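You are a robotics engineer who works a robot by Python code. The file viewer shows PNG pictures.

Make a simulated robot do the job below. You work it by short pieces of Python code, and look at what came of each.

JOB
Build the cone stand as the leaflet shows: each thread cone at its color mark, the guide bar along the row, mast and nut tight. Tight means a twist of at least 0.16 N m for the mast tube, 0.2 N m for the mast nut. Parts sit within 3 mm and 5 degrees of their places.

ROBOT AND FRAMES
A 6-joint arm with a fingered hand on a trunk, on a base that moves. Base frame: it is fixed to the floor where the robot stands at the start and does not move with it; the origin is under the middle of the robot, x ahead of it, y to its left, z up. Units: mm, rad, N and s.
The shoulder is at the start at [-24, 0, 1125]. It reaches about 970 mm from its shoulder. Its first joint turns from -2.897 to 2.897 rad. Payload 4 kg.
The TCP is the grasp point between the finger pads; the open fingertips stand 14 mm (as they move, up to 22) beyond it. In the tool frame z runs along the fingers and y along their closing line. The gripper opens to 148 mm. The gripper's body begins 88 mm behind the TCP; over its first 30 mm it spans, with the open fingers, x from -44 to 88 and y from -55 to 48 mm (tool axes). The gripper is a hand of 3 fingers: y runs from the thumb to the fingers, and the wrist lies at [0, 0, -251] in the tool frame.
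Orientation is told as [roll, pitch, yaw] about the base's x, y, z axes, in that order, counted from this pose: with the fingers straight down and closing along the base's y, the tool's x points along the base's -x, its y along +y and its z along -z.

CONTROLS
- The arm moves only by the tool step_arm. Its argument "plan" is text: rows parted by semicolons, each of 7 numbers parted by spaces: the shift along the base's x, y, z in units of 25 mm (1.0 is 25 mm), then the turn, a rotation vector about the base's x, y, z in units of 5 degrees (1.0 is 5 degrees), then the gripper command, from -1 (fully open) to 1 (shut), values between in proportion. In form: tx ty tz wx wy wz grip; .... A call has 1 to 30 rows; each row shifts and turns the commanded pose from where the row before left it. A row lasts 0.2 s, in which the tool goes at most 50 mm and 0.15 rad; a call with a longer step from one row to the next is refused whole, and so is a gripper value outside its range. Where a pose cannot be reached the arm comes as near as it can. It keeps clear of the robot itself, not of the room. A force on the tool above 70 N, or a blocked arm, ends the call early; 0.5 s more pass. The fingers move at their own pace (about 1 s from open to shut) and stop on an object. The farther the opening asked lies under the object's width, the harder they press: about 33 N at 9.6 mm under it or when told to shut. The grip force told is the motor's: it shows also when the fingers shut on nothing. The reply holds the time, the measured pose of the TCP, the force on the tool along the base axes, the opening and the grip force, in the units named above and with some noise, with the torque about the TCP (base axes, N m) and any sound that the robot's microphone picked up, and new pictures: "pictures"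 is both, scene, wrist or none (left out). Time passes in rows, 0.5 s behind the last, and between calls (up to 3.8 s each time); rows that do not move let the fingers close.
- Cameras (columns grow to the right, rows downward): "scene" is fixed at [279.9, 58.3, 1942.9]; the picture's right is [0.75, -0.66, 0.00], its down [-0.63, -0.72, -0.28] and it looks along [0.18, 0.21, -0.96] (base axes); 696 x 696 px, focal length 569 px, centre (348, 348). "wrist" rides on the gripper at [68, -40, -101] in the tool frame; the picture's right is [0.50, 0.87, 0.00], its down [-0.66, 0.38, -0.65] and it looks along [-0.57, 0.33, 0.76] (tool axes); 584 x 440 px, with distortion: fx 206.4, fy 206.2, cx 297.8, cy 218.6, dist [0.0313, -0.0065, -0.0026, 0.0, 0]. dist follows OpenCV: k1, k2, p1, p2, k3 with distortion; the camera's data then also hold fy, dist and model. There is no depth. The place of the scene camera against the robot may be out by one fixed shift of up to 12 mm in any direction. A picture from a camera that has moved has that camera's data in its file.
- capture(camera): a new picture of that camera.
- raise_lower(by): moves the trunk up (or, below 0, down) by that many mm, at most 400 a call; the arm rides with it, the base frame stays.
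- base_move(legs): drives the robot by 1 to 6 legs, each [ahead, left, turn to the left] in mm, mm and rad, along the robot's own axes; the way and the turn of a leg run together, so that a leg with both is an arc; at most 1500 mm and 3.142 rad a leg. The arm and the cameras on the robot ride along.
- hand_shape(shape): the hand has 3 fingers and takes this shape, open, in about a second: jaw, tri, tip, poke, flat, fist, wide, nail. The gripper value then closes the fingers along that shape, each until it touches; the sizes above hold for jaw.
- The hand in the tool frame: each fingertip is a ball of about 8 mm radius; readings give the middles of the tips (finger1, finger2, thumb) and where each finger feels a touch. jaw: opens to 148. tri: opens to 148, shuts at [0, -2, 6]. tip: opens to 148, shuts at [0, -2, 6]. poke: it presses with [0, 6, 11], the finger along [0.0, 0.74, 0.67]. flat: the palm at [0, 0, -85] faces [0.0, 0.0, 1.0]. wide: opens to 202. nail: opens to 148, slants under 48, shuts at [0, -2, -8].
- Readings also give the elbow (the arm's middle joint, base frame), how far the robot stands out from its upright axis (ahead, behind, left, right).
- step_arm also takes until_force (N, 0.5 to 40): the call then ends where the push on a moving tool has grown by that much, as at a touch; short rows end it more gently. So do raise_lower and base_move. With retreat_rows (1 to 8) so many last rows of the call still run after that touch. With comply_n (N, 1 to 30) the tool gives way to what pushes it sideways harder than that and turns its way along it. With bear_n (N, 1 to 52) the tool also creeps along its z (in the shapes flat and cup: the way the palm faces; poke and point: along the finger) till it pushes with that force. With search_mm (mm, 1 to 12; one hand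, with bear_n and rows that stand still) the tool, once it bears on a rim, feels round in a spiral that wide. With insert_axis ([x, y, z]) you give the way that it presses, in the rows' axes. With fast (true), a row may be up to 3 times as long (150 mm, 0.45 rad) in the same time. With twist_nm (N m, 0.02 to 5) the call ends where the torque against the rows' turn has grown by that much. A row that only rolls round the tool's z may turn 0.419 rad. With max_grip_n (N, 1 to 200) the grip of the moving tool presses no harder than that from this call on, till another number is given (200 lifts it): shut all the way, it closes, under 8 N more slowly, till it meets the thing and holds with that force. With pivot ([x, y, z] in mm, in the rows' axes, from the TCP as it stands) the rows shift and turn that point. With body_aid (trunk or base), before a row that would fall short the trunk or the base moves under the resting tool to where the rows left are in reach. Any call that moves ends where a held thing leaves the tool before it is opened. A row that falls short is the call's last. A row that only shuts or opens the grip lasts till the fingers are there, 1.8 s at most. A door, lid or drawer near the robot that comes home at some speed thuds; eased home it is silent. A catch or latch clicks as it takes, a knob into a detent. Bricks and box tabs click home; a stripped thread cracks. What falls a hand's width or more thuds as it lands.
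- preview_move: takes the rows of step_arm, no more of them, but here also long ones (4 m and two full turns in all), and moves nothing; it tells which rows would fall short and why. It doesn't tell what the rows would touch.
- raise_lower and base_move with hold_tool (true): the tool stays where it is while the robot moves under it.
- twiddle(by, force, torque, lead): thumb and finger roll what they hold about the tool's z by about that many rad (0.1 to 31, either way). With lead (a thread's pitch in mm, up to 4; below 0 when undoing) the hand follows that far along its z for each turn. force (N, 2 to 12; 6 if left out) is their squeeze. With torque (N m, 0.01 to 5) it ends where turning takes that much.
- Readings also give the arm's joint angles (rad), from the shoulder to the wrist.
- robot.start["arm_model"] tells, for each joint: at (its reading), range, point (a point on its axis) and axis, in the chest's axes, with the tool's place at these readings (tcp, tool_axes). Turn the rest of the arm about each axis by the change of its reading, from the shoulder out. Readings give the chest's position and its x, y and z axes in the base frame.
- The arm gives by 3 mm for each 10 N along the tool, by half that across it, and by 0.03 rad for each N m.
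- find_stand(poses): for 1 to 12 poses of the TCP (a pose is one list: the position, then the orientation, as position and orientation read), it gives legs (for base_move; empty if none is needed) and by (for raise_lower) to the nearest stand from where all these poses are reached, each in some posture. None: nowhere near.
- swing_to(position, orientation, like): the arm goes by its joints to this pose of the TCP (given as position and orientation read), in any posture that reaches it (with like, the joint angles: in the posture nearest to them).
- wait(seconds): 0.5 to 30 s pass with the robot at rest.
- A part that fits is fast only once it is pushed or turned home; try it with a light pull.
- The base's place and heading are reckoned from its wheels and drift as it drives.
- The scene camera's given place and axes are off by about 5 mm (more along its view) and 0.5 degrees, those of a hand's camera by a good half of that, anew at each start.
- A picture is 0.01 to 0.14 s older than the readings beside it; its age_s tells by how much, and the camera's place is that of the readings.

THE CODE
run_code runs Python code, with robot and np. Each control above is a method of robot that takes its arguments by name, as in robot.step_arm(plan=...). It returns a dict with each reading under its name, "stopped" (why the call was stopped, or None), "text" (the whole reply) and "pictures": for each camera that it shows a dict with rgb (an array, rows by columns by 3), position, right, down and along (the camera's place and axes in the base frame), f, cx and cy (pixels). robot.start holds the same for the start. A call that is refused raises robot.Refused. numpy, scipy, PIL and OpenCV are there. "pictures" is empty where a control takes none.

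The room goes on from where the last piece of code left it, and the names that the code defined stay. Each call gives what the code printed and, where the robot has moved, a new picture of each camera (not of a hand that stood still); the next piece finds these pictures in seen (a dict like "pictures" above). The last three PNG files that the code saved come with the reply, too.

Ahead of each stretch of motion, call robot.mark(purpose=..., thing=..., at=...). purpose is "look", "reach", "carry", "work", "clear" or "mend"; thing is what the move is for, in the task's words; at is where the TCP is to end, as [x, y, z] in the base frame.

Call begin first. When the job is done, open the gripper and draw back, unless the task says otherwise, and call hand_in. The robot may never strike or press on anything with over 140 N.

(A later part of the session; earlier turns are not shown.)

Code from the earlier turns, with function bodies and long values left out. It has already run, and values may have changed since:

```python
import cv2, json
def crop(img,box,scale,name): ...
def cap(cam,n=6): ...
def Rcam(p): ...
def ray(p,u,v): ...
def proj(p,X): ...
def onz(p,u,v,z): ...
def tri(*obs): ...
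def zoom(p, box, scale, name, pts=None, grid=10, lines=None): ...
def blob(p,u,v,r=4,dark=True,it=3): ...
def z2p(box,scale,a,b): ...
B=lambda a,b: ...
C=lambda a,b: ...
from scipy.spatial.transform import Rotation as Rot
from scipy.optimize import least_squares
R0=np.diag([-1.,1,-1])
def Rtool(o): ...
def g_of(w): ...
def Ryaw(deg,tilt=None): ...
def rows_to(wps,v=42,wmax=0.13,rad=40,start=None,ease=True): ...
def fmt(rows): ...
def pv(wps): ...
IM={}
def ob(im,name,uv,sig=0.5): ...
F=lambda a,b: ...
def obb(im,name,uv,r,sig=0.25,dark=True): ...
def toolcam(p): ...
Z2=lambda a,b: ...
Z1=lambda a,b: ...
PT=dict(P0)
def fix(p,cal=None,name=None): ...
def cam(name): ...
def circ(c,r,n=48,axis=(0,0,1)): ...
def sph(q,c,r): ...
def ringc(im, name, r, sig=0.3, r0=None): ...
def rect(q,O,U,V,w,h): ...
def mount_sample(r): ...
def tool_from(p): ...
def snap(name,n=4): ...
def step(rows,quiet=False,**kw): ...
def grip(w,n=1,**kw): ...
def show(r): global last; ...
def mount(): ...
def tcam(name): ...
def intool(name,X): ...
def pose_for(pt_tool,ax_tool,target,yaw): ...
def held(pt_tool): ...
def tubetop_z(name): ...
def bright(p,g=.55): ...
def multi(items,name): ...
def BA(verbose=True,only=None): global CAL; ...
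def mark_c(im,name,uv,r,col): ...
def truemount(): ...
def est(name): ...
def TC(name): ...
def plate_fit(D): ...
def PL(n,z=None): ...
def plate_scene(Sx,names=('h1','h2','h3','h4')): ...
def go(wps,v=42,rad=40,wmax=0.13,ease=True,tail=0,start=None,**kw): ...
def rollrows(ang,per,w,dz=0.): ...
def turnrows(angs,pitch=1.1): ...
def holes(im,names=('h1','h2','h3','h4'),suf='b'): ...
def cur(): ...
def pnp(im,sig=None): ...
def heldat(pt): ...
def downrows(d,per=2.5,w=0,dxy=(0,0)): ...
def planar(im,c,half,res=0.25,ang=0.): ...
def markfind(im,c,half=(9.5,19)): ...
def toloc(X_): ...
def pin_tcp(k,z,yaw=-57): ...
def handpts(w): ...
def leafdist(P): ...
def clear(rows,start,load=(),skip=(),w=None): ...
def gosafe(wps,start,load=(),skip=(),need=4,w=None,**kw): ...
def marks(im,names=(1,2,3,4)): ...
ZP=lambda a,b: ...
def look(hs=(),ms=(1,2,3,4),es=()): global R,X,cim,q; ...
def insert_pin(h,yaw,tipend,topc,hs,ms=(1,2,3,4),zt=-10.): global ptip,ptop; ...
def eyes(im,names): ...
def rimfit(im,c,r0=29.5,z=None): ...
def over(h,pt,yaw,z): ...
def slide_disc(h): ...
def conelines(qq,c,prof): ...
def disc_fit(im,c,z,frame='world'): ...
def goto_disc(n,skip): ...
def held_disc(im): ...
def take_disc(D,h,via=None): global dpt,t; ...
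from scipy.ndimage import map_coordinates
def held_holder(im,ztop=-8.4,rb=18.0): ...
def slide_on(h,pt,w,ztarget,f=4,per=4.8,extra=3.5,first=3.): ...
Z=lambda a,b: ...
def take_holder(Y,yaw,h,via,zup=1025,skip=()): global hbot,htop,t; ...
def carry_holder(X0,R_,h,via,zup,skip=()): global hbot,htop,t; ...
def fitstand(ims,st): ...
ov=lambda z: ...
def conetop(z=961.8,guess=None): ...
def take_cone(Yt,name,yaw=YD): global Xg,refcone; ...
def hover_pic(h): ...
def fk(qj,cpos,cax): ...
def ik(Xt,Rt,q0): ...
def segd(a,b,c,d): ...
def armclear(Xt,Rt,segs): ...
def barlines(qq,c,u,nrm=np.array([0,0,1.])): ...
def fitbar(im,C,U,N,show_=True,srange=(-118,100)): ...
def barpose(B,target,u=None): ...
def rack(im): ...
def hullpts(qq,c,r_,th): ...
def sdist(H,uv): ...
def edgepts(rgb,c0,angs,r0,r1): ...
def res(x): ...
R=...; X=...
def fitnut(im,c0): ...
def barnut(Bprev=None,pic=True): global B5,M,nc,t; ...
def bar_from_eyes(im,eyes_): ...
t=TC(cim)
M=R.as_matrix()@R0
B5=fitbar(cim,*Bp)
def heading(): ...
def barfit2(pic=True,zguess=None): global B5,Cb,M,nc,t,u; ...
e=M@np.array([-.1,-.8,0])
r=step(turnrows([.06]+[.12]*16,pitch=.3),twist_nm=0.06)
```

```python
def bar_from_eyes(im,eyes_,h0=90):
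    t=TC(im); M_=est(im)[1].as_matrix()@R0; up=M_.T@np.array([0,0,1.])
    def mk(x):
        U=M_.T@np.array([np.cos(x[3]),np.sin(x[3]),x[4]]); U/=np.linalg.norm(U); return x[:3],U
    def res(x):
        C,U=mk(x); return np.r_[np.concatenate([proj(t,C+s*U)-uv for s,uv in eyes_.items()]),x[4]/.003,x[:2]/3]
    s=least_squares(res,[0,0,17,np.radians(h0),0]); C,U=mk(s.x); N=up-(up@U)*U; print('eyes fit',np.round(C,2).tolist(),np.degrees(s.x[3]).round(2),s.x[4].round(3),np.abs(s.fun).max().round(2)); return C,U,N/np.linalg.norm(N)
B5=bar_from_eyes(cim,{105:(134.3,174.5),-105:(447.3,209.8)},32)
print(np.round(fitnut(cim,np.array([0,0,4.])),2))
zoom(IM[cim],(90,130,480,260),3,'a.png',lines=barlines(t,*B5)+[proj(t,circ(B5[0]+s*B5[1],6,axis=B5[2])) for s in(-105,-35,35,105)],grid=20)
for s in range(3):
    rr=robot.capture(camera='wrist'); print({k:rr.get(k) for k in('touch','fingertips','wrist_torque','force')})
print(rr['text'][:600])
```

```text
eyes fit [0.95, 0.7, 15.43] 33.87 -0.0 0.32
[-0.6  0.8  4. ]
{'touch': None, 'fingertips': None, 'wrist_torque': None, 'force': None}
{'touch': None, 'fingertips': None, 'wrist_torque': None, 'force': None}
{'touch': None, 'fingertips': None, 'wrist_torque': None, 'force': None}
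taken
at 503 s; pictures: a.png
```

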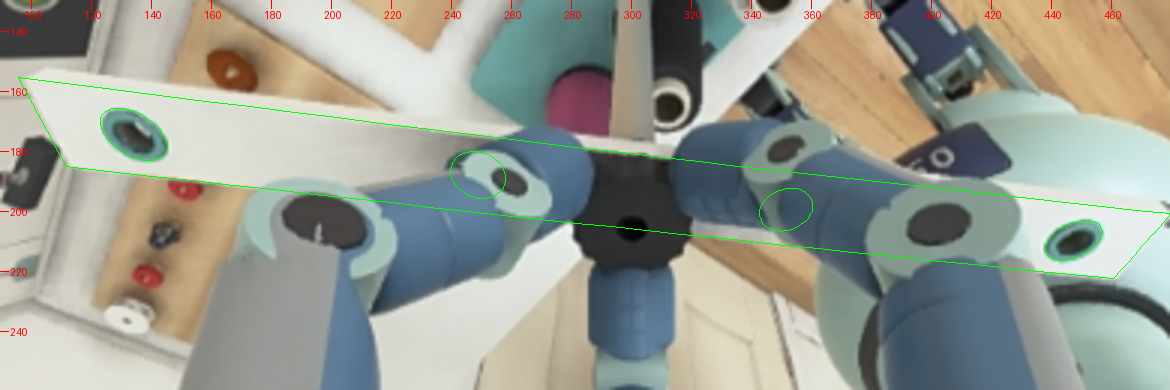

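```python
back=last['joint angles'][6]+2.9
r=step([[0,0,0,0,0,0,g_of(36)],[-.8/25,0,2.2/25,0,0,0,g_of(40)]]+rollrows(-back,.40,40)); print(r['joint angles'])
u=np.array([np.cos(np.radians(34)),np.sin(np.radians(34)),0]); Cb=np.array([535.,294.3,1153])
barfit2(pic=False); print(X)
zoom(IM[cim],(150,90,520,280),3,'a.png',lines=barlines(t,*B5)+[proj(t,circ(B5[0]+s*B5[1],6,axis=B5[2])) for s in(-105,-35,35,105)],grid=20)
```

```text
t 508.1 pos [536.9, 293.5, 1170.4] ori [0.005, -0.003, 1.326] F [0.9, -1.0, -0.4] T [0.0, 0.0, 0.0] w 38.5 ff 0.0 stopped: None
[0.019, -0.038, 0.0, 1.799, 0.007, 1.251, -2.915]
w115 tcp [535.82, 293.02, 1171.08] [0.0044, -0.003, 1.3269]
w115 bar C [93.96, -16.6, -100.04] U [0.809, 0.534, -0.245] N [-0.529, 0.48, -0.7] 16 rms 5.42 [0.91, 49.66, -0.01, 2.0]
heading 42.67 (coarse 34.3 ) hole tool [93.96, -16.6, -100.04] nut on axis [94.07, -16.71, -115.87] gap 2.33
[ 536.5  293.6 1170.9]
at 508 s; pictures: scene, wrist, a.png
```

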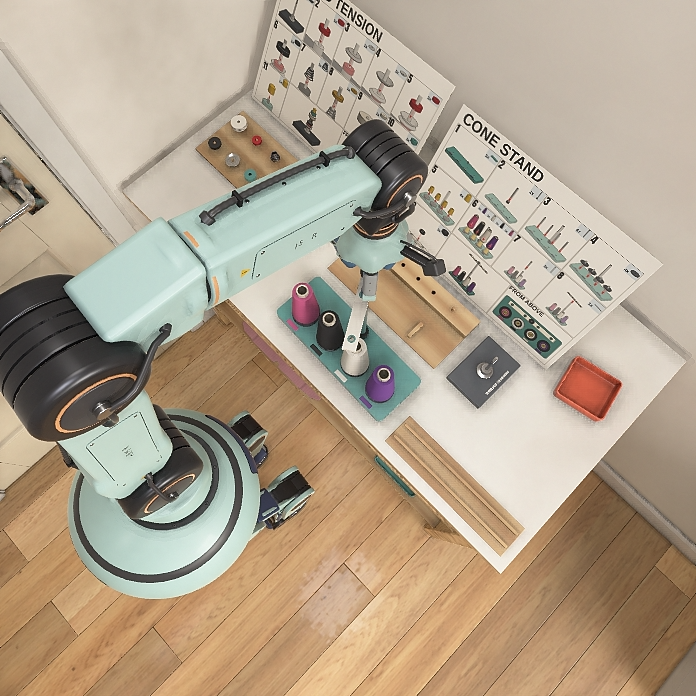

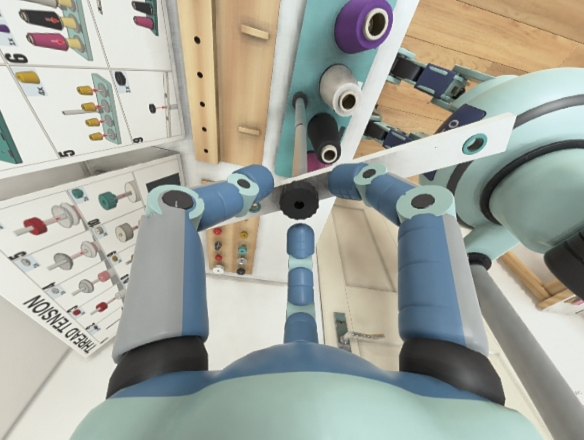

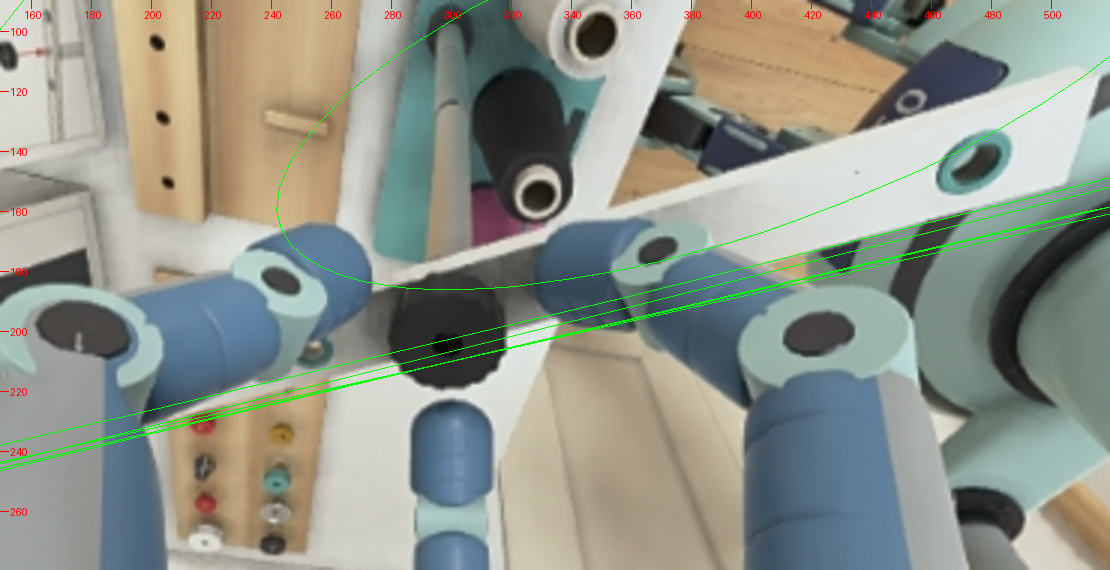

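```python
Cb=np.array([535.,294.3,1153]); u=np.array([np.cos(np.radians(34)),np.sin(np.radians(34)),0])
B5=bar_from_eyes(cim,{-105:(473.7,143.6),35:(254,206.2)},34)
nc=fitnut(cim,np.array([-.3,-.3,5.5])); o,d=t['position'],nc-t['position']; k=((B5[0][:2]-o[:2])@d[:2])/(d[:2]@d[:2]); na=o+k*d; print(nc,na,B5[0][2]-na[2])
L=barlines(t,*B5)+barlines(t,B5[0]-5*B5[2],B5[1],B5[2])+[proj(t,circ(B5[0]+s*B5[1],6,axis=B5[2])) for s in(-105,35)]+[proj(t,circ(na+[0,0,z],r_)) for z,r_ in((0,12.7),(0,3),(8,12.7))]
pw=cap('wrist',12); pw['rgb']=(255*(pw['rgb']/255.)**.6).astype(np.uint8)
multi([(pw,(240,160,340,230),6,None),(pw,(240,160,340,230),6,L)],'a.png')
```

```text
eyes fit [-0.65, 0.44, 18.16] 34.39 0.0 0.22
[-1.2 -0.1  5.5] [-1.  -0.2  5.2] 12.960037626073156
at 508 s; pictures: a.png
```

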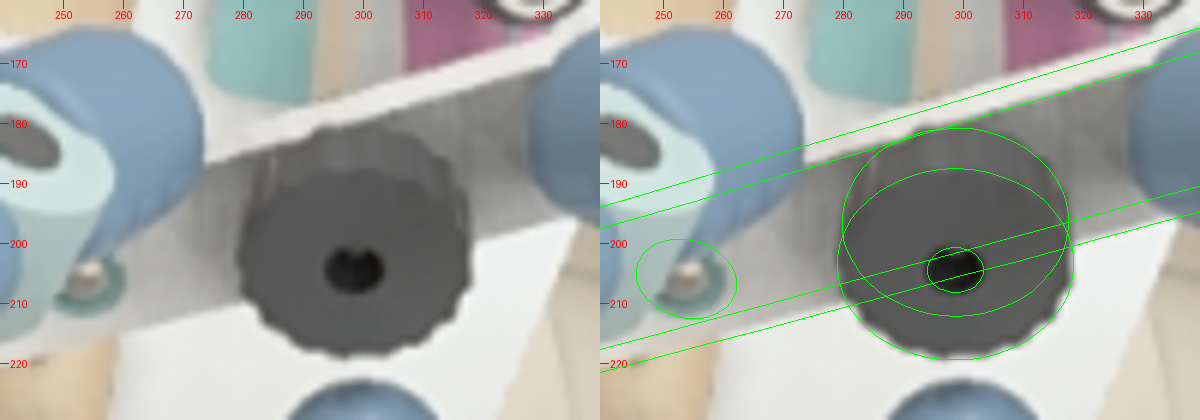

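```python
it=[]
for im in('w103','w106','w109','w112','w115'):
    p=dict(IM[im]); uv=blob(IM[im],299,204,r=8.5,it=5); p['rgb']=np.clip((p['rgb'].astype(float))*4,0,255).astype(np.uint8)
    it.append((p,(uv[0]-8+.5,uv[1]-7+.5,uv[0]+8+.5,uv[1]+7+.5),16,None)); print(im,uv,IM[im]['tcp'])
multi(it,'a.png')
```

```text
w103 [300.7 205.1] [ 534.4  291.5 1173.5]
w106 [297.3 204.1] [ 533.7  293.  1174.2]
w109 [300.5 204.3] [ 536.4  293.1 1171.8]
w112 [298.8 203.3] [ 535.3  294.1 1171. ]
w115 [298.8 204.6] [ 535.8  293.  1171.1]
at 508 s; pictures: a.png
```

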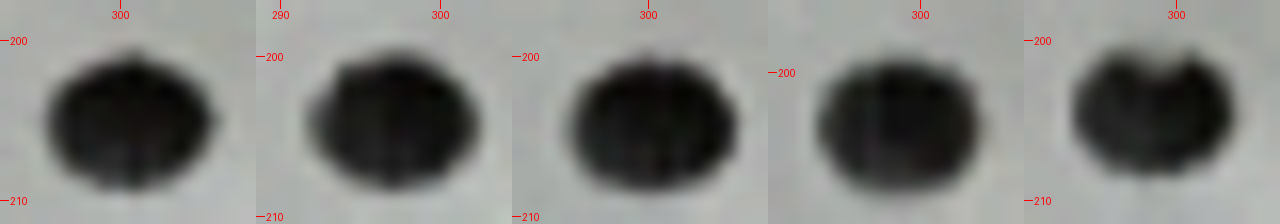

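```python
e=M@np.array([-.7,-.4,0])
r=step([[e[0]/25,e[1]/25,-.8/25,0,0,0,g_of(32)],[0,0,0,0,0,0,1]],max_grip_n=12); print(r['fingertips'])
if not(r.get('touch') and all(a is not None for a in r['touch'])): raise RuntimeError('grasp')
r=step(turnrows([.06]+[.12]*29,pitch=0.),twist_nm=0.06); print(r['fingertips'],r['joint angles'])
```

```text
t 509.5 pos [538.2, 294.4, 1168.5] ori [0.005, -0.003, 1.326] F [0.5, -0.8, 0.2] T [0.04, -0.02, 0.04] w 21.9 ff 12.4 stopped: None
  extra: {'touch': [[11.0, 6.5, 5.4], [-11.2, 7.4, 4.8], [0.4, -11.2, 6.3]]}
[[16.1, 10.6, 5.4], [-16.9, 9.0, 5.0], [0.0, -17.1, 6.2]]
t 516.0 pos [537.9, 294.6, 1168.5] ori [0.007, 0.001, -2.22] F [-0.2, -0.1, 0.4] T [-0.01, 0.01, 0.04] w 21.8 ff 11.8 stopped: None
  extra: {'touch': [[11.9, 6.9, 5.1], [-10.3, 7.1, 4.4], [0.4, -11.2, 5.2]]}
[[16.1, 10.6, 5.4], [-16.2, 9.8, 5.2], [-0.5, -16.0, 5.1]] [0.01, -0.044, 0.0, 1.81, -0.002, 1.236, 0.642]
at 516 s; pictures: scene, wrist
```

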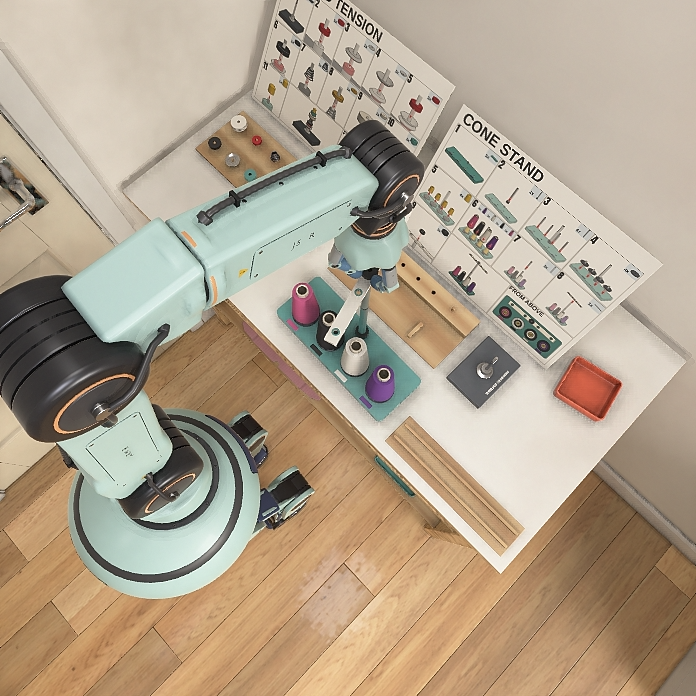

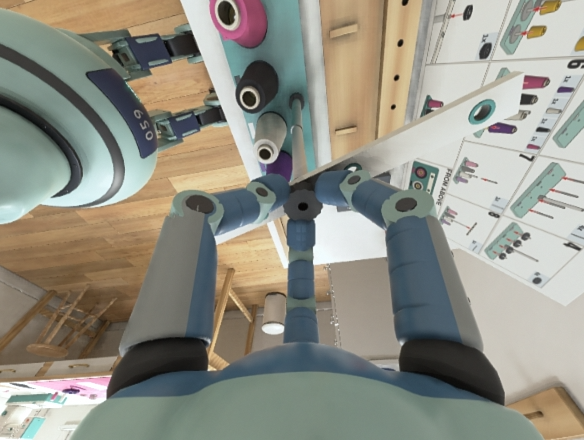

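```python
r=step(turnrows([.06]+[.12]*18,pitch=0.),twist_nm=0.06); print(r['fingertips'],r['joint angles'])
```

```text
t 520.8 pos [537.4, 294.9, 1168.9] ori [0.007, 0.0, 1.845] F [0.5, 0.0, -0.7] T [0.01, -0.01, 0.01] w 22.6 ff 11.8 stopped: None
  extra: {'touch': [[12.4, 6.6, 5.4], [-11.4, 6.8, 5.2], [0.0, -11.1, 4.8]]}
[[16.1, 10.6, 5.4], [-16.2, 8.9, 5.0], [-0.5, -16.0, 5.1]] [0.012, -0.037, 0.0, 1.799, 0.002, 1.25, 2.861]
at 521 s; pictures: scene, wrist
```

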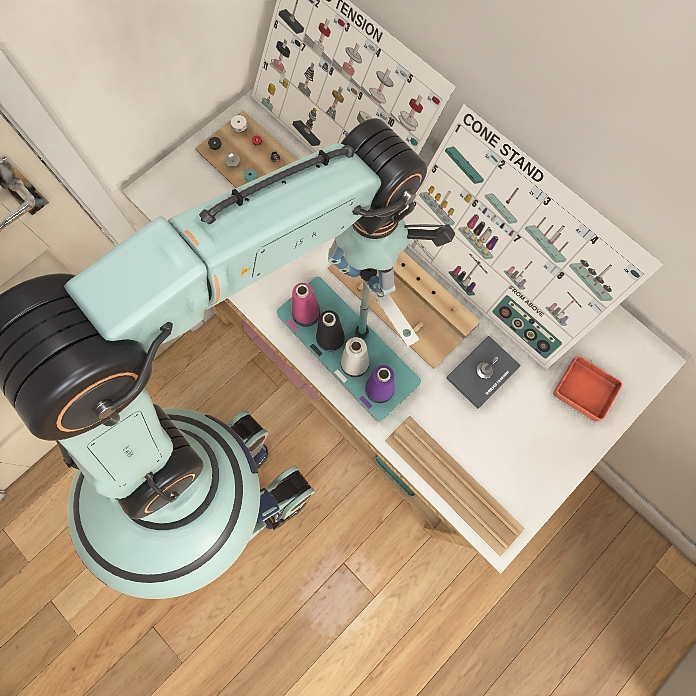

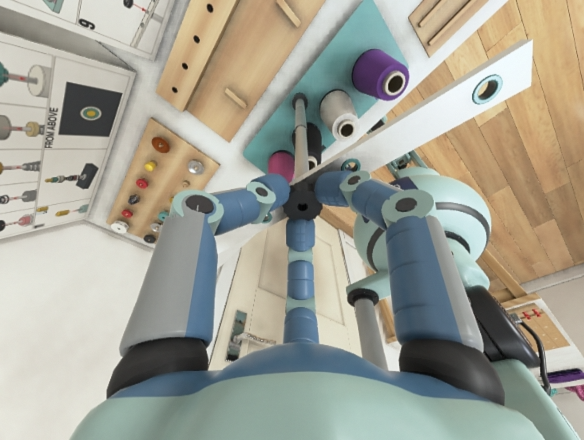

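```python
look(ms=()); t=TC(cim); M=R.as_matrix()@R0; print(X)
zoom(IM[cim],(200,30,550,260),3.4,'a.png',grid=20)
zoom(IM['w108'],(200,30,550,260),3.4,'b.png',grid=20)
```

```text
w116 tcp [535.23, 293.81, 1171.43] [0.0049, -0.002, 1.8432]
[ 535.9  294.4 1171.2]
at 521 s; pictures: a.png, b.png
```

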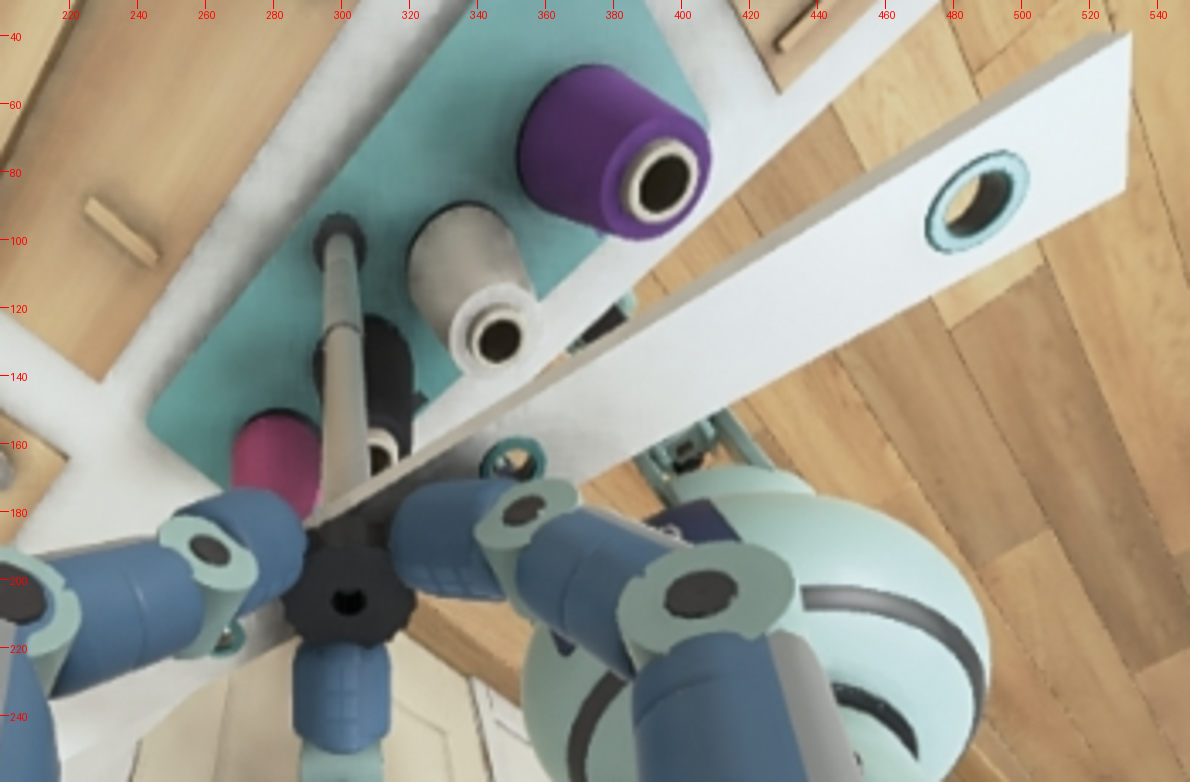

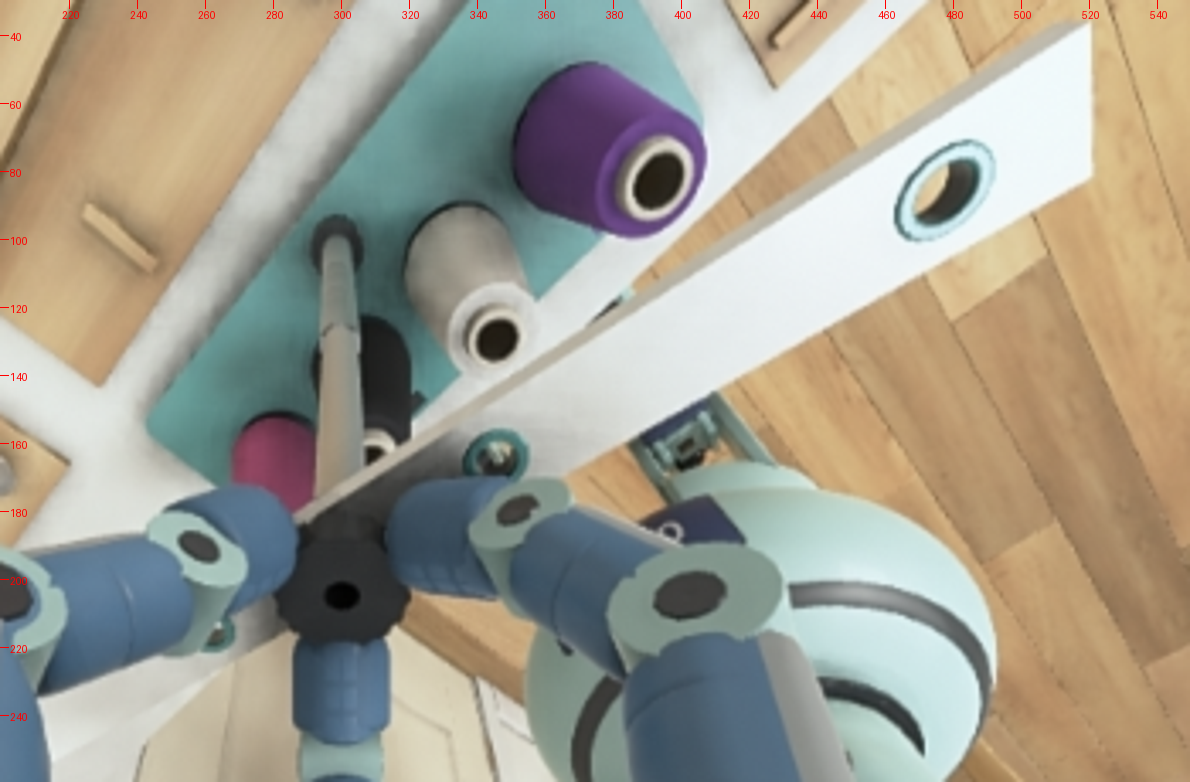

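```python
for im,E in((cim,{-105:(486.6,88.8),-35:(350.2,166.6),35:(263.0,215.2)}),('w108',{-105:(477.0,85.6),-35:(345.0,164.5),35:(260.0,214.8)})):
    Bq=bar_from_eyes(im,E,79); tt=TC(im); n_=fitnut(im,np.array([0,0,4.])); o,d=tt['position'],n_-tt['position']; k=((Bq[0][:2]-o[:2])@d[:2])/(d[:2]@d[:2]); na=o+k*d; print(im,'nut',na,'above bar',Bq[0][2]-na[2])
    Bf=fitbar(im,*Bq) if False else None
it=[]
for im in('w108','w111','w114',cim):
    p=dict(IM[im]); uv=blob(IM[im],301,205,r=8.5,it=5); p['rgb']=np.clip((p['rgb'].astype(float))*4,0,255).astype(np.uint8)
    it.append((p,(uv[0]-8+.5,uv[1]-7+.5,uv[0]+8+.5,uv[1]+7+.5),16,None)); print(im,uv,IM[im]['tcp'])
multi(it,'a.png')
```

```text
eyes fit [1.7, 1.18, 15.75] 79.47 -0.0 0.57
w116 nut [1.5 0.8 0.7] above bar 15.097284800853918
eyes fit [0.15, -0.99, 17.61] 79.54 0.0 0.33
w108 nut [ 0.7 -0.1  3.1] above bar 14.530684884638404
w108 [300.2 204.8] [ 535.8  293.  1170.8]
w111 [299.8 204.6] [ 535.4  294.7 1170.3]
w114 [300.5 205.9] [ 537.5  293.7 1170.3]
w116 [302.2 206.8] [ 535.2  293.8 1171.4]
at 521 s; pictures: a.png
```

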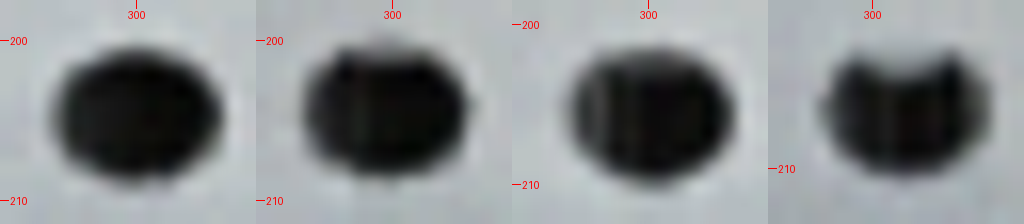

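```python
back=last['joint angles'][6]+2.9
r=step([[0,0,0,0,0,0,g_of(36)],[-.8/25,0,2.0/25,0,0,0,g_of(40)]]+rollrows(-back,.40,40)); print(r['joint angles'])
u=np.array([np.cos(np.radians(79.5)),np.sin(np.radians(79.5)),0]); Cb=np.array([535.,294.3,1152.6])
barfit2(); print(X)
p=dict(cap('wrist',10)); p['rgb']=np.clip(p['rgb'].astype(float)*3,0,255).astype(np.uint8); zoom(p,(275,172,325,225),12,'b.png',grid=5)
```

```text
t 525.5 pos [535.6, 293.8, 1172.2] ori [0.004, 0.002, 1.326] F [0.4, -0.1, 0.6] T [-0.01, 0.01, 0.0] w 39.2 ff 0.1 stopped: None
[0.01, -0.04, 0.0, 1.796, -0.002, 1.258, -2.902]
w117 tcp [535.38, 295.25, 1172.13] [0.0056, 0.0028, 1.3282]
w117 bar C [1.82, -0.07, 18.36] U [0.998, -0.067, -0.002] N [-0.002, -0.001, -1.0] 84 rms 0.28 [-0.0, -0.0, 0.03, 1.84]
heading 79.92 (coarse 79.8 ) hole tool [1.82, -0.07, 18.36] nut on axis [1.72, -0.24, 4.9] gap -0.04
[ 536.1  295.8 1171.9]
at 525 s; pictures: scene, wrist, a.png, b.png
```

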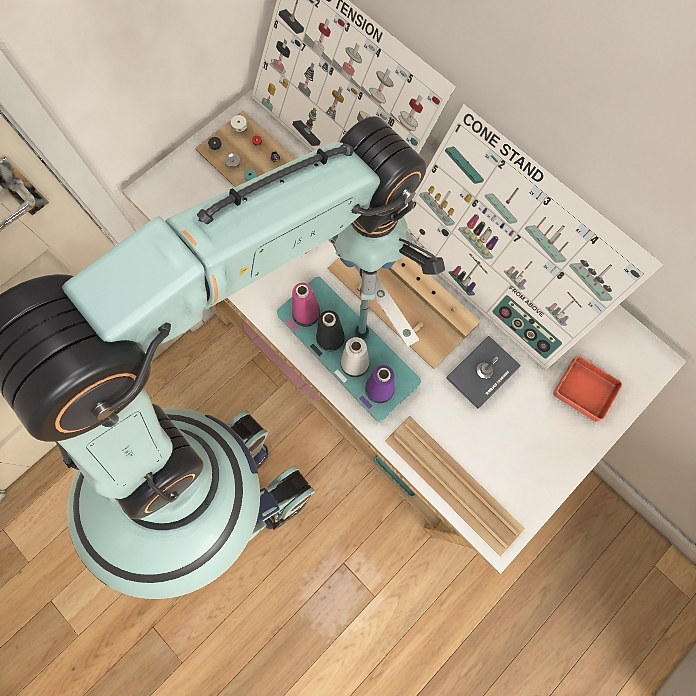

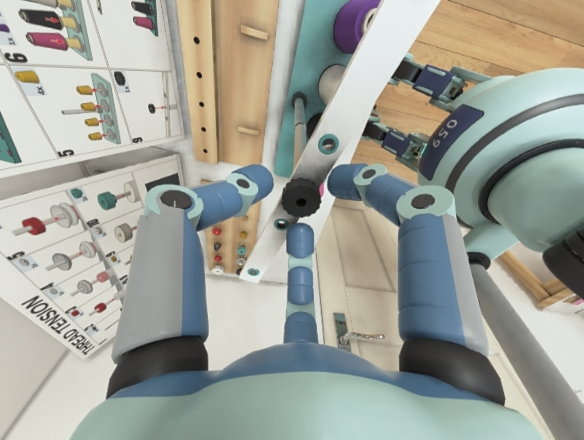

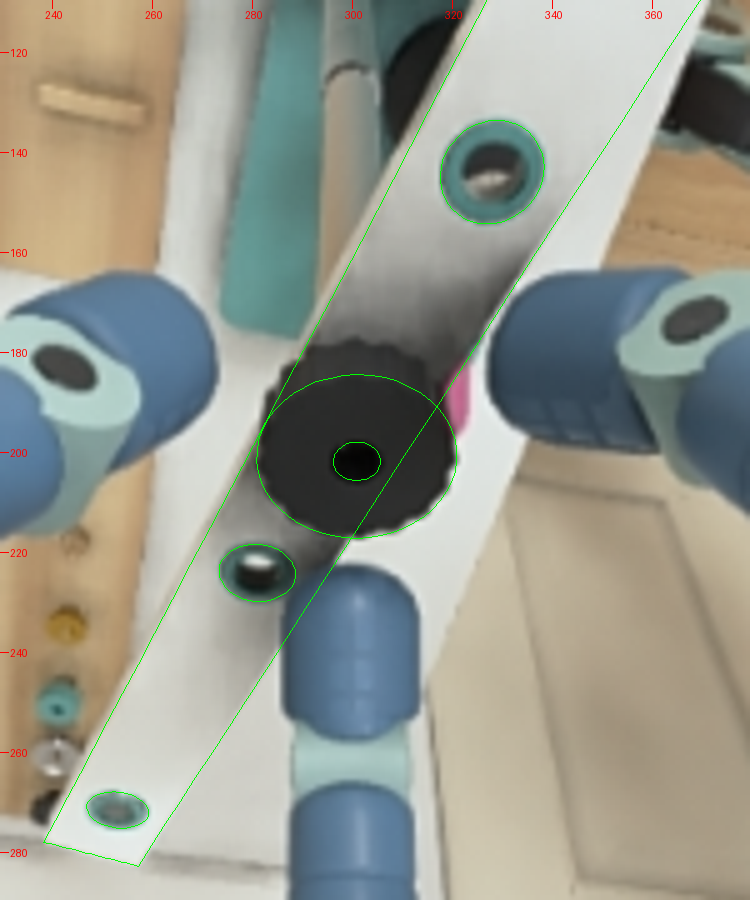

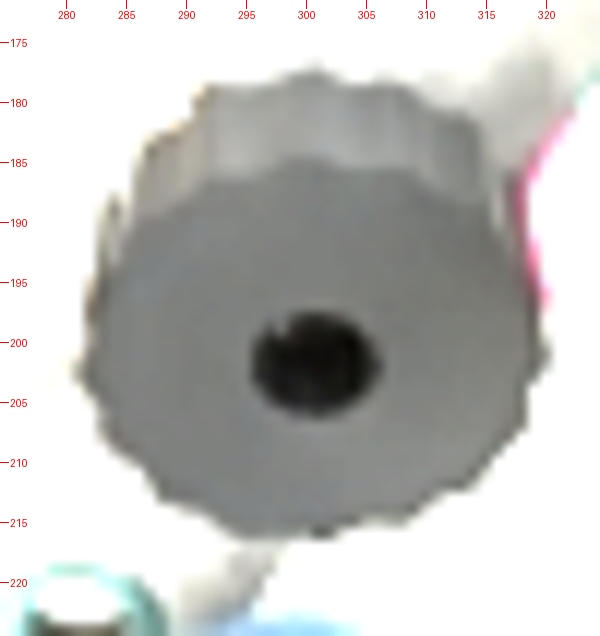

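```python
ref='w109'; qr=cam(ref); g0=cv2.cvtColor(IM[ref]['rgb'],cv2.COLOR_RGB2GRAY)
Ol=PT['leafR']; nl=np.cross(PT['leafTL']-PT['leafT'],PT['leafT']-PT['leafR']); nl/=np.linalg.norm(nl)
regs=[([(2,2),(150,2),(176,135),(2,165)],'leaf'),([(2,185),(135,165),(112,335),(92,348),(2,265)],'leaf'),([(190,10),(212,10),(214,158),(196,158)],869.8),([(430,25),(580,2),(580,55),(480,65)],0.),([(208,222),(235,222),(235,262),(210,272)],862.)]
P3=[];p2=[]
for poly,pl in regs:
    m=np.zeros(g0.shape,np.uint8); cv2.fillPoly(m,[np.array(poly,np.int32)],255); f=cv2.goodFeaturesToTrack(g0,150,.02,5,mask=m)
    for uv in f[:,0]:
        o,d=ray(qr,*uv); P3.append(o+d*((Ol-o)@nl)/(d@nl) if pl=='leaf' else onz(qr,*uv,pl)); p2.append(uv)
P3=np.array(P3);p2=np.array(p2,np.float32); print(len(p2))
def nutoutline(im,qq,z):
    rgb=IM[im]['rgb'].astype(np.float32); g=rgb.max(2); uv0=blob(IM[im],300,204,r=8.5,it=5); c=onz(qq,*uv0,z); az=np.arctan2(*(c-qq['position'])[1::-1]); pts=[]
    for a in az+np.radians(np.arange(-84,85,2.)):
        s=np.linspace(10.5,15,46); uv=proj(qq,c+np.c_[s*np.cos(a),s*np.sin(a),0*s]); v=map_coordinates(g,[uv[:,1],uv[:,0]],order=1); lo,hi=np.median(v[:6]),np.median(v[-6:])
        if hi-lo>22: k=np.argmax(v>(lo+hi)/2); f=((lo+hi)/2-v[k-1])/(v[k]-v[k-1]+1e-6); pts.append(uv[k-1]+f*(uv[k]-uv[k-1]))
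    Pw=np.array([onz(qq,*p_,z)[:2] for p_ in pts]); s=least_squares(lambda x:np.linalg.norm(Pw-x[:2],axis=1)-x[2],np.r_[c[:2],12.5]); s2=least_squares(lambda x:np.linalg.norm(Pw-x[:2],axis=1)-12.3,c[:2])
    return c,s.x,s2.x
REG={}
for im in('w103','w106','w109','w112','w115','w117'):
    g1=cv2.cvtColor(IM[im]['rgb'],cv2.COLOR_RGB2GRAY); q0=cam(im); init=proj(q0,P3).astype(np.float32)
    p1,st,er=cv2.calcOpticalFlowPyrLK(g0,g1,p2,init.copy(),winSize=(11,11),maxLevel=1,flags=cv2.OPTFLOW_USE_INITIAL_FLOW); ok=st[:,0]>0
    def mk(x):
        qq=dict(q0); qq['position']=q0['position']+x[:3]; Q=Rot.from_rotvec(x[3:]/1000)
        for k in('right','down','along'): qq[k]=Q.apply(q0[k])
        return qq
    s=least_squares(lambda x:(proj(mk(x),P3[ok])-p1[ok]).ravel(),np.zeros(6),loss='cauchy',f_scale=.15); qq=REG[im]=mk(s.x)
    c,o1,o2=nutoutline(im,qq,1166.)
    print(im,'corr',np.round(s.x,2).tolist(),'med',np.median(np.abs(s.fun)).round(2),'cam',np.round(qq['position'],2).tolist(),'bore@1166',np.round(c[:2],2).tolist(),'outline',np.round(o1,2).tolist(),np.round(o2,2).tolist())
```

```text
340
w103 corr [0.45, 0.17, -0.27, 2.19, 0.61, 8.61] med 0.06 cam [558.5, 216.69, 1274.62] bore@1166 [533.53, 294.75] outline [533.56, 295.31, 12.71] [533.4, 295.82]
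w106 corr [1.01, -0.63, -0.67, 2.02, 1.45, 8.99] med 0.09 cam [558.27, 217.58, 1275.02] bore@1166 [535.51, 295.45] outline [535.59, 295.81, 12.79] [535.42, 296.41]
w109 corr [-0.0, 0.0, 0.0, -0.0, -0.0, -0.0] med 0.0 cam [560.85, 218.22, 1273.09] bore@1166 [536.41, 294.38] outline [536.4, 294.81, 12.52] [536.32, 295.09]
w112 corr [1.06, -0.16, -0.28, 2.39, 2.19, 8.25] med 0.06 cam [559.92, 218.96, 1272.11] bore@1166 [536.9, 294.23] outline [536.9, 294.37, 12.63] [536.78, 294.77]
w115 corr [0.88, 0.22, 0.2, 2.23, 0.12, 9.87] med 0.05 cam [560.53, 217.94, 1272.39] bore@1166 [537.05, 294.86] outline [537.1, 294.76, 12.6] [536.99, 295.12]
w117 corr [0.64, -0.56, 0.9, 0.67, 0.03, 8.56] med 0.06 cam [560.19, 219.96, 1274.49] bore@1166 [535.42, 294.79] outline [535.51, 294.95, 12.6] [535.39, 295.32]
at 525 s; pictures: none, as the robot has not moved
```

```python
e=M@np.array([1.7,-.6,0])
r=step([[e[0]/25,e[1]/25,-.6/25,0,0,0,g_of(32)],[0,0,0,0,0,0,1]],max_grip_n=12); print(r['fingertips'])
if not(r.get('touch') and all(a is not None for a in r['touch'])): raise RuntimeError('grasp')
barfit2(pic=False)
if B5[0][2]>17.2:
    r=step(turnrows([.06]+[.12]*14,pitch=0.)+[[0]*6+[1]]*2,twist_nm=0.06); print(r['fingertips'],r['joint angles'])
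    barfit2()
```

```text
t 526.8 pos [536.1, 295.0, 1171.3] ori [0.004, 0.003, 1.323] F [-1.2, 0.3, -1.0] T [0.0, -0.01, -0.03] w 21.4 ff 12.0 stopped: None
  extra: {'touch': [[11.5, 6.8, 5.1], [-10.9, 6.2, 6.2], [0.4, -12.0, 6.1]]}
[[16.3, 10.2, 5.0], [-14.9, 9.9, 6.0], [0.3, -17.1, 5.5]]
w118 tcp [536.09, 292.92, 1173.0] [0.0042, 0.0039, 1.3228]
w118 bar C [1.2, 0.85, 19.48] U [0.998, -0.066, 0.015] N [0.013, -0.033, -0.999] 80 rms 0.32 [0.04, -0.0, 0.04, 3.71]
heading 79.59 (coarse 79.4 ) hole tool [1.2, 0.85, 19.48] nut on axis [1.11, 0.7, 5.07] gap 0.91
t 530.3 pos [536.5, 293.6, 1171.2] ori [0.005, -0.003, -0.417] F [0.5, -0.1, 0.2] T [-0.01, 0.0, 0.06] w 22.1 ff 8.3 stopped: None
  extra: {'mean force': [0.06, -0.06, -0.39], 'touch': [[11.7, 6.7, 5.6], [-11.2, 5.6, 5.3], [-0.2, -12.0, 5.7]]}
[[17.0, 10.0, 5.6], [-14.9, 9.9, 6.0], [-0.1, -17.2, 5.2]] [0.021, -0.044, 0.0, 1.803, 0.009, 1.246, -1.173]
w119 tcp [535.73, 291.77, 1172.62] [0.0063, -0.0025, -0.4173]
w119 bar C [70.8, -6.04, -83.51] U [-0.185, -0.84, -0.511] N [0.469, 0.381, -0.797] 5 rms 0.5 [0.0, 0.0, 0.0, 2.0]
Traceback (most recent call last):
  File "code163", line 7, in <module>
    barfit2()
    ~~~~~~~^^
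  File "code143", line 16, in barfit2
    B5=fitbar(cim,C0,U,up); nc=fitnut(cim,np.r_[B5[0][:2],B5[0][2]-15])
                               ~~~~~~^^^^^^^^^^^^^^^^^^^^^^^^^^^^^^^^^^
  File "code133", line 7, in fitnut
    t=TC(im); uv=blob(IM[im],*proj(t,c0),r=8.5); return onz(t,*uv,c0[2])
                 ~~~~^^^^^^^^^^^^^^^^^^^^^^^^^^
  File "code4", line 6, in blob
    d=np.hypot(xs-u,ys-v); bg=np.median(P[(d>r-0.7)&(d<r+0.7)])
                                        ~^^^^^^^^^^^^^^^^^^^^^
IndexError: boolean index did not match indexed array along axis 1; size of axis is 0 but size of corresponding boolean axis is 23
at 530 s; pictures: scene, wrist
```

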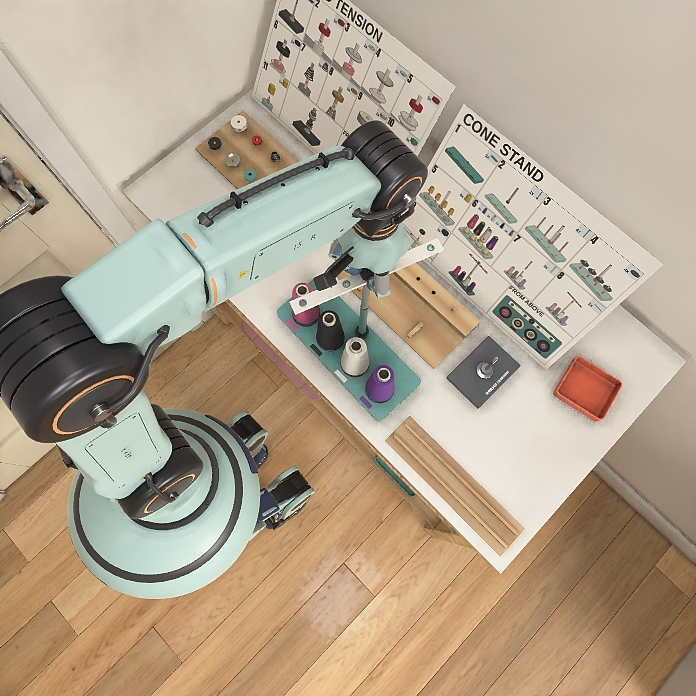

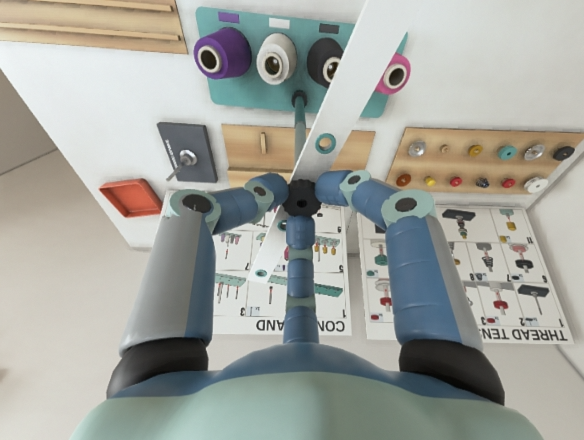

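```python
Ts=[]
for i in range(5):
    rr=robot.wait(seconds=0.5); Ts.append(rr['wrist_torque'][2])
print(Ts,rr['force'],rr['finger_force']); print(rr['text'])
pw=cap('wrist',20); PW119=pw; p=dict(pw); p['rgb']=np.clip(p['rgb'].astype(float)*3,0,255).astype(np.uint8)
multi([(p,(278,172,326,225),11,None),(pw,(280,82,320,160),8,None),(IM['w90'],(278,95,318,173),8,None)],'a.png')
```

```text
[0.02, 0.01, 0.02, 0.01, 0.06] [-0.3, 0.2, -0.3] 8.2
clock: 532.9
position: [536.5, 293.5, 1171.2]
orientation: [0.005, -0.003, -0.415]
force: [-0.3, 0.2, -0.3]
mean force: [-0.04, 0.14, 0.1]
wrist_torque: [-0.02, 0.0, 0.06]
grip_width: 22.0
finger_force: 8.2
shape: tip
fingertips: [[16.5, 9.2, 4.5], [-15.6, 8.5, 6.3], [0.3, -18.1, 6.6]]
touch: [[11.8, 6.5, 5.2], [-11.4, 5.9, 6.2], [0.2, -12.7, 5.8]]
joint angles: [0.021, -0.044, 0.0, 1.803, 0.007, 1.246, -1.175]
elbow: [198.0, 292.7, 1494.5]
trunk travel left (down, up): [-275.0, 42.0]
robot x, y, heading: [152.2, 295.8, 0.004]
stands out: [448.0, 278.0, 333.0, 260.0]
chest position: [96.7, 297.7, 1129.1]
chest axes: [[0.9912, 0.0046, -0.1322], [-0.0046, 1.0, 0.0], [0.1322, 0.0006, 0.9912]]
at 533 s; pictures: scene, wrist, a.png
```

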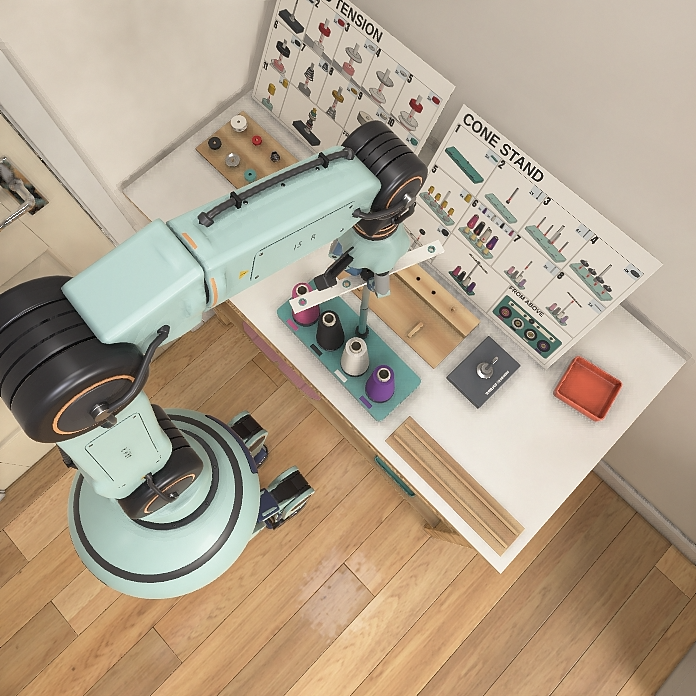

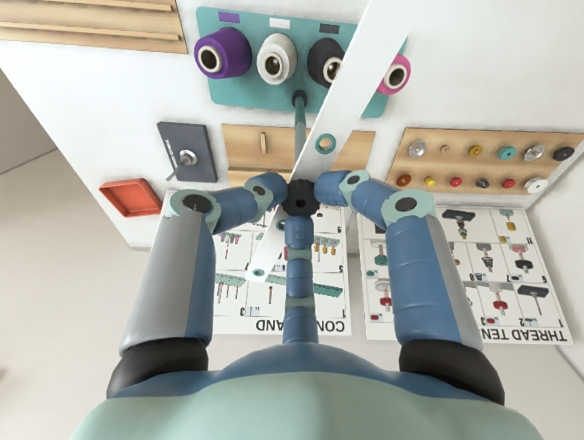

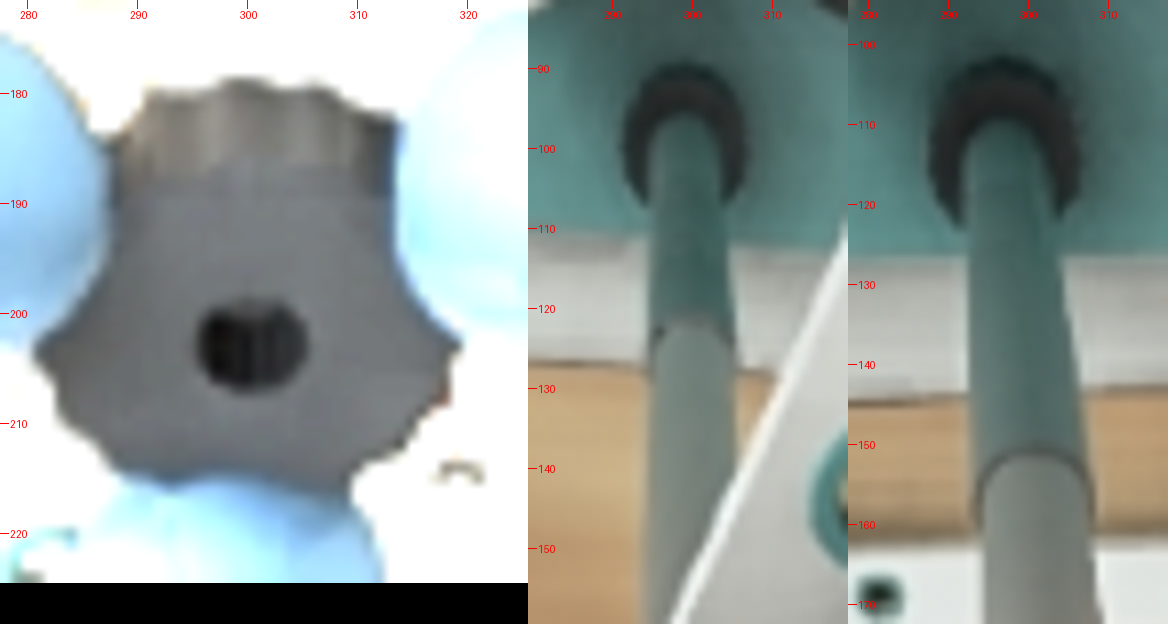

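```python
look(ms=(1,2,3,4)); n0=fitnut(cim,np.array([0,0,5.])); z0=X[2]; imp0=cim
r=step([[0,0,1.0/25,0,0,0,1]]*2+[[0,0,0,0,0,0,1]]*2,until_force=4); print(r['fingertips'])
rr=robot.wait(seconds=0.5); show(rr)
look(ms=(1,2,3,4)); print(n0,fitnut(cim,np.array([0,0,5.])),X[2]-z0)
multi([(IM[imp0],(245,130,345,290),5,None),(IM[cim],(245,130,345,290),5,None)],'a.png')
```

```text
w120 tcp [535.8, 291.72, 1172.61] [0.0057, -0.0026, -0.4157]
  m2 [1.13, -0.53]  m3 [0.89, -0.83]  m4 [1.38, -0.12]
w120 corr [-0.8  0.4  0.4  0.2  0.7 -0.5] res 0.9 tcp [535.62, 292.68, 1172.71] [0.0056, -0.0019, -0.4162]
t 534.0 pos [537.2, 293.3, 1172.0] ori [0.005, -0.002, -0.415] F [-0.5, -0.5, -2.8] T [0.03, 0.0, -0.02] w 21.5 ff 12.2 stopped: None
  extra: {'mean force': [0.04, -0.09, -3.15], 'touch': [[11.6, 6.9, 4.6], [-11.3, 5.7, 6.3], [-0.2, -12.7, 6.6]]}
[[16.5, 9.2, 4.5], [-15.1, 8.3, 5.5], [0.3, -18.1, 6.6]]
t 534.5 pos [537.2, 293.4, 1172.0] ori [0.005, -0.002, -0.417] F [0.0, -0.3, -3.5] T [-0.01, 0.02, -0.02] w 21.8 ff 11.7 stopped: None
  extra: {'mean force': [0.09, 0.01, -3.26], 'touch': [[11.7, 5.8, 4.4], [-10.8, 6.0, 6.7], [0.4, -12.1, 6.2]]}
w121 tcp [536.61, 292.12, 1173.25] [0.0046, -0.001, -0.4167]
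  m2 [1.25, -0.49]  m3 [0.97, -0.79]  m4 [1.41, 0.16]
w121 corr [-0.9  0.3  0.5  0.1  0.8 -0.4] res 1.1 tcp [536.37, 293.01, 1173.51] [0.0044, -0.0002, -0.4171]
[ 0.5 -0.2  5. ] [ 1.  -0.1  5. ] 0.7988655010628918
at 535 s; pictures: scene, wrist, a.png
```

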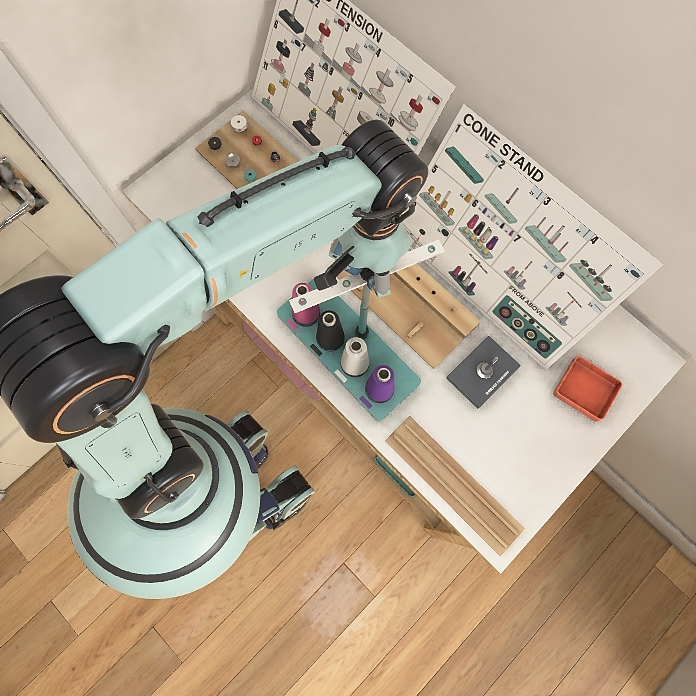

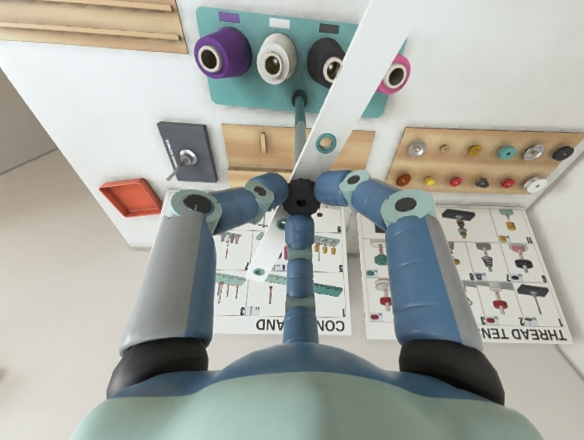

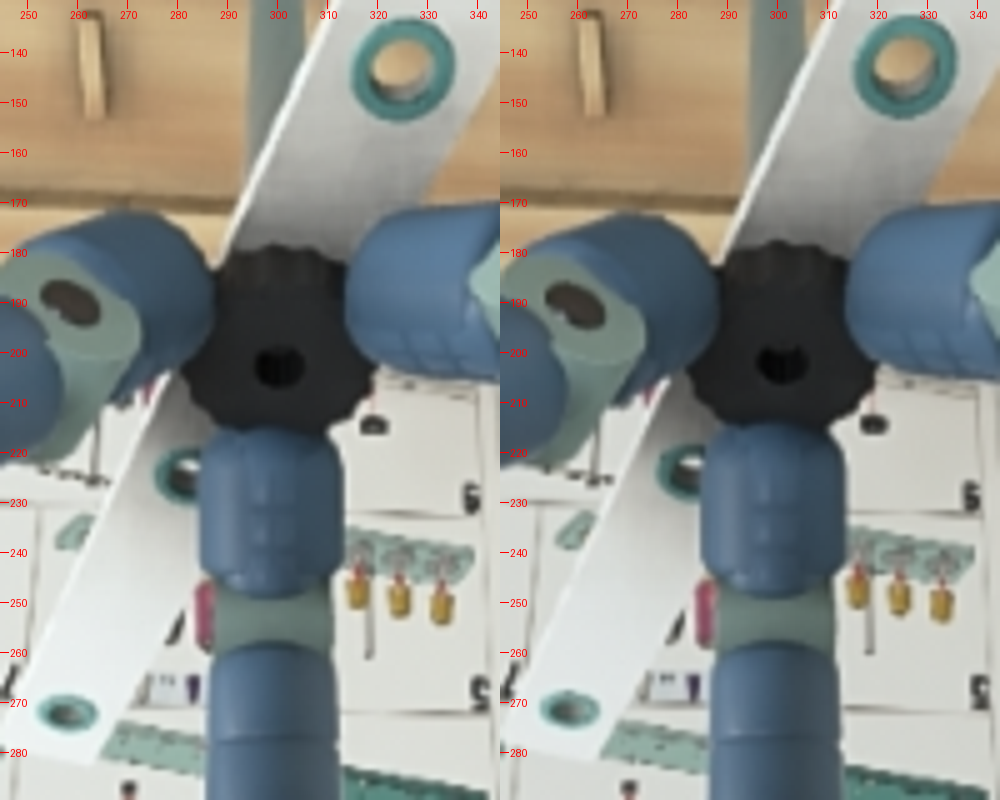

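```python
rows=[[0,0,-2.2/25,0,0,0,1]]+turnrows([.07]+[.14]*28,pitch=0.5)
r=step(rows,twist_nm=0.05); print(r['fingertips'],r['joint angles'])
```

```text
t 540.9 pos [536.3, 293.2, 1172.4] ori [0.007, 0.002, 1.872] F [-0.1, -1.1, -0.2] T [0.01, 0.01, 0.05] w 22.6 ff 8.2 stopped: None
  extra: {'touch': [[12.0, 5.7, 5.4], [-11.1, 6.3, 5.5], [0.4, -12.1, 5.0]]}
[[16.5, 9.4, 5.3], [-15.1, 8.3, 5.5], [0.6, -17.3, 4.8]] [0.017, -0.04, 0.0, 1.798, 0.0, 1.257, 2.827]
at 541 s; pictures: scene, wrist
```

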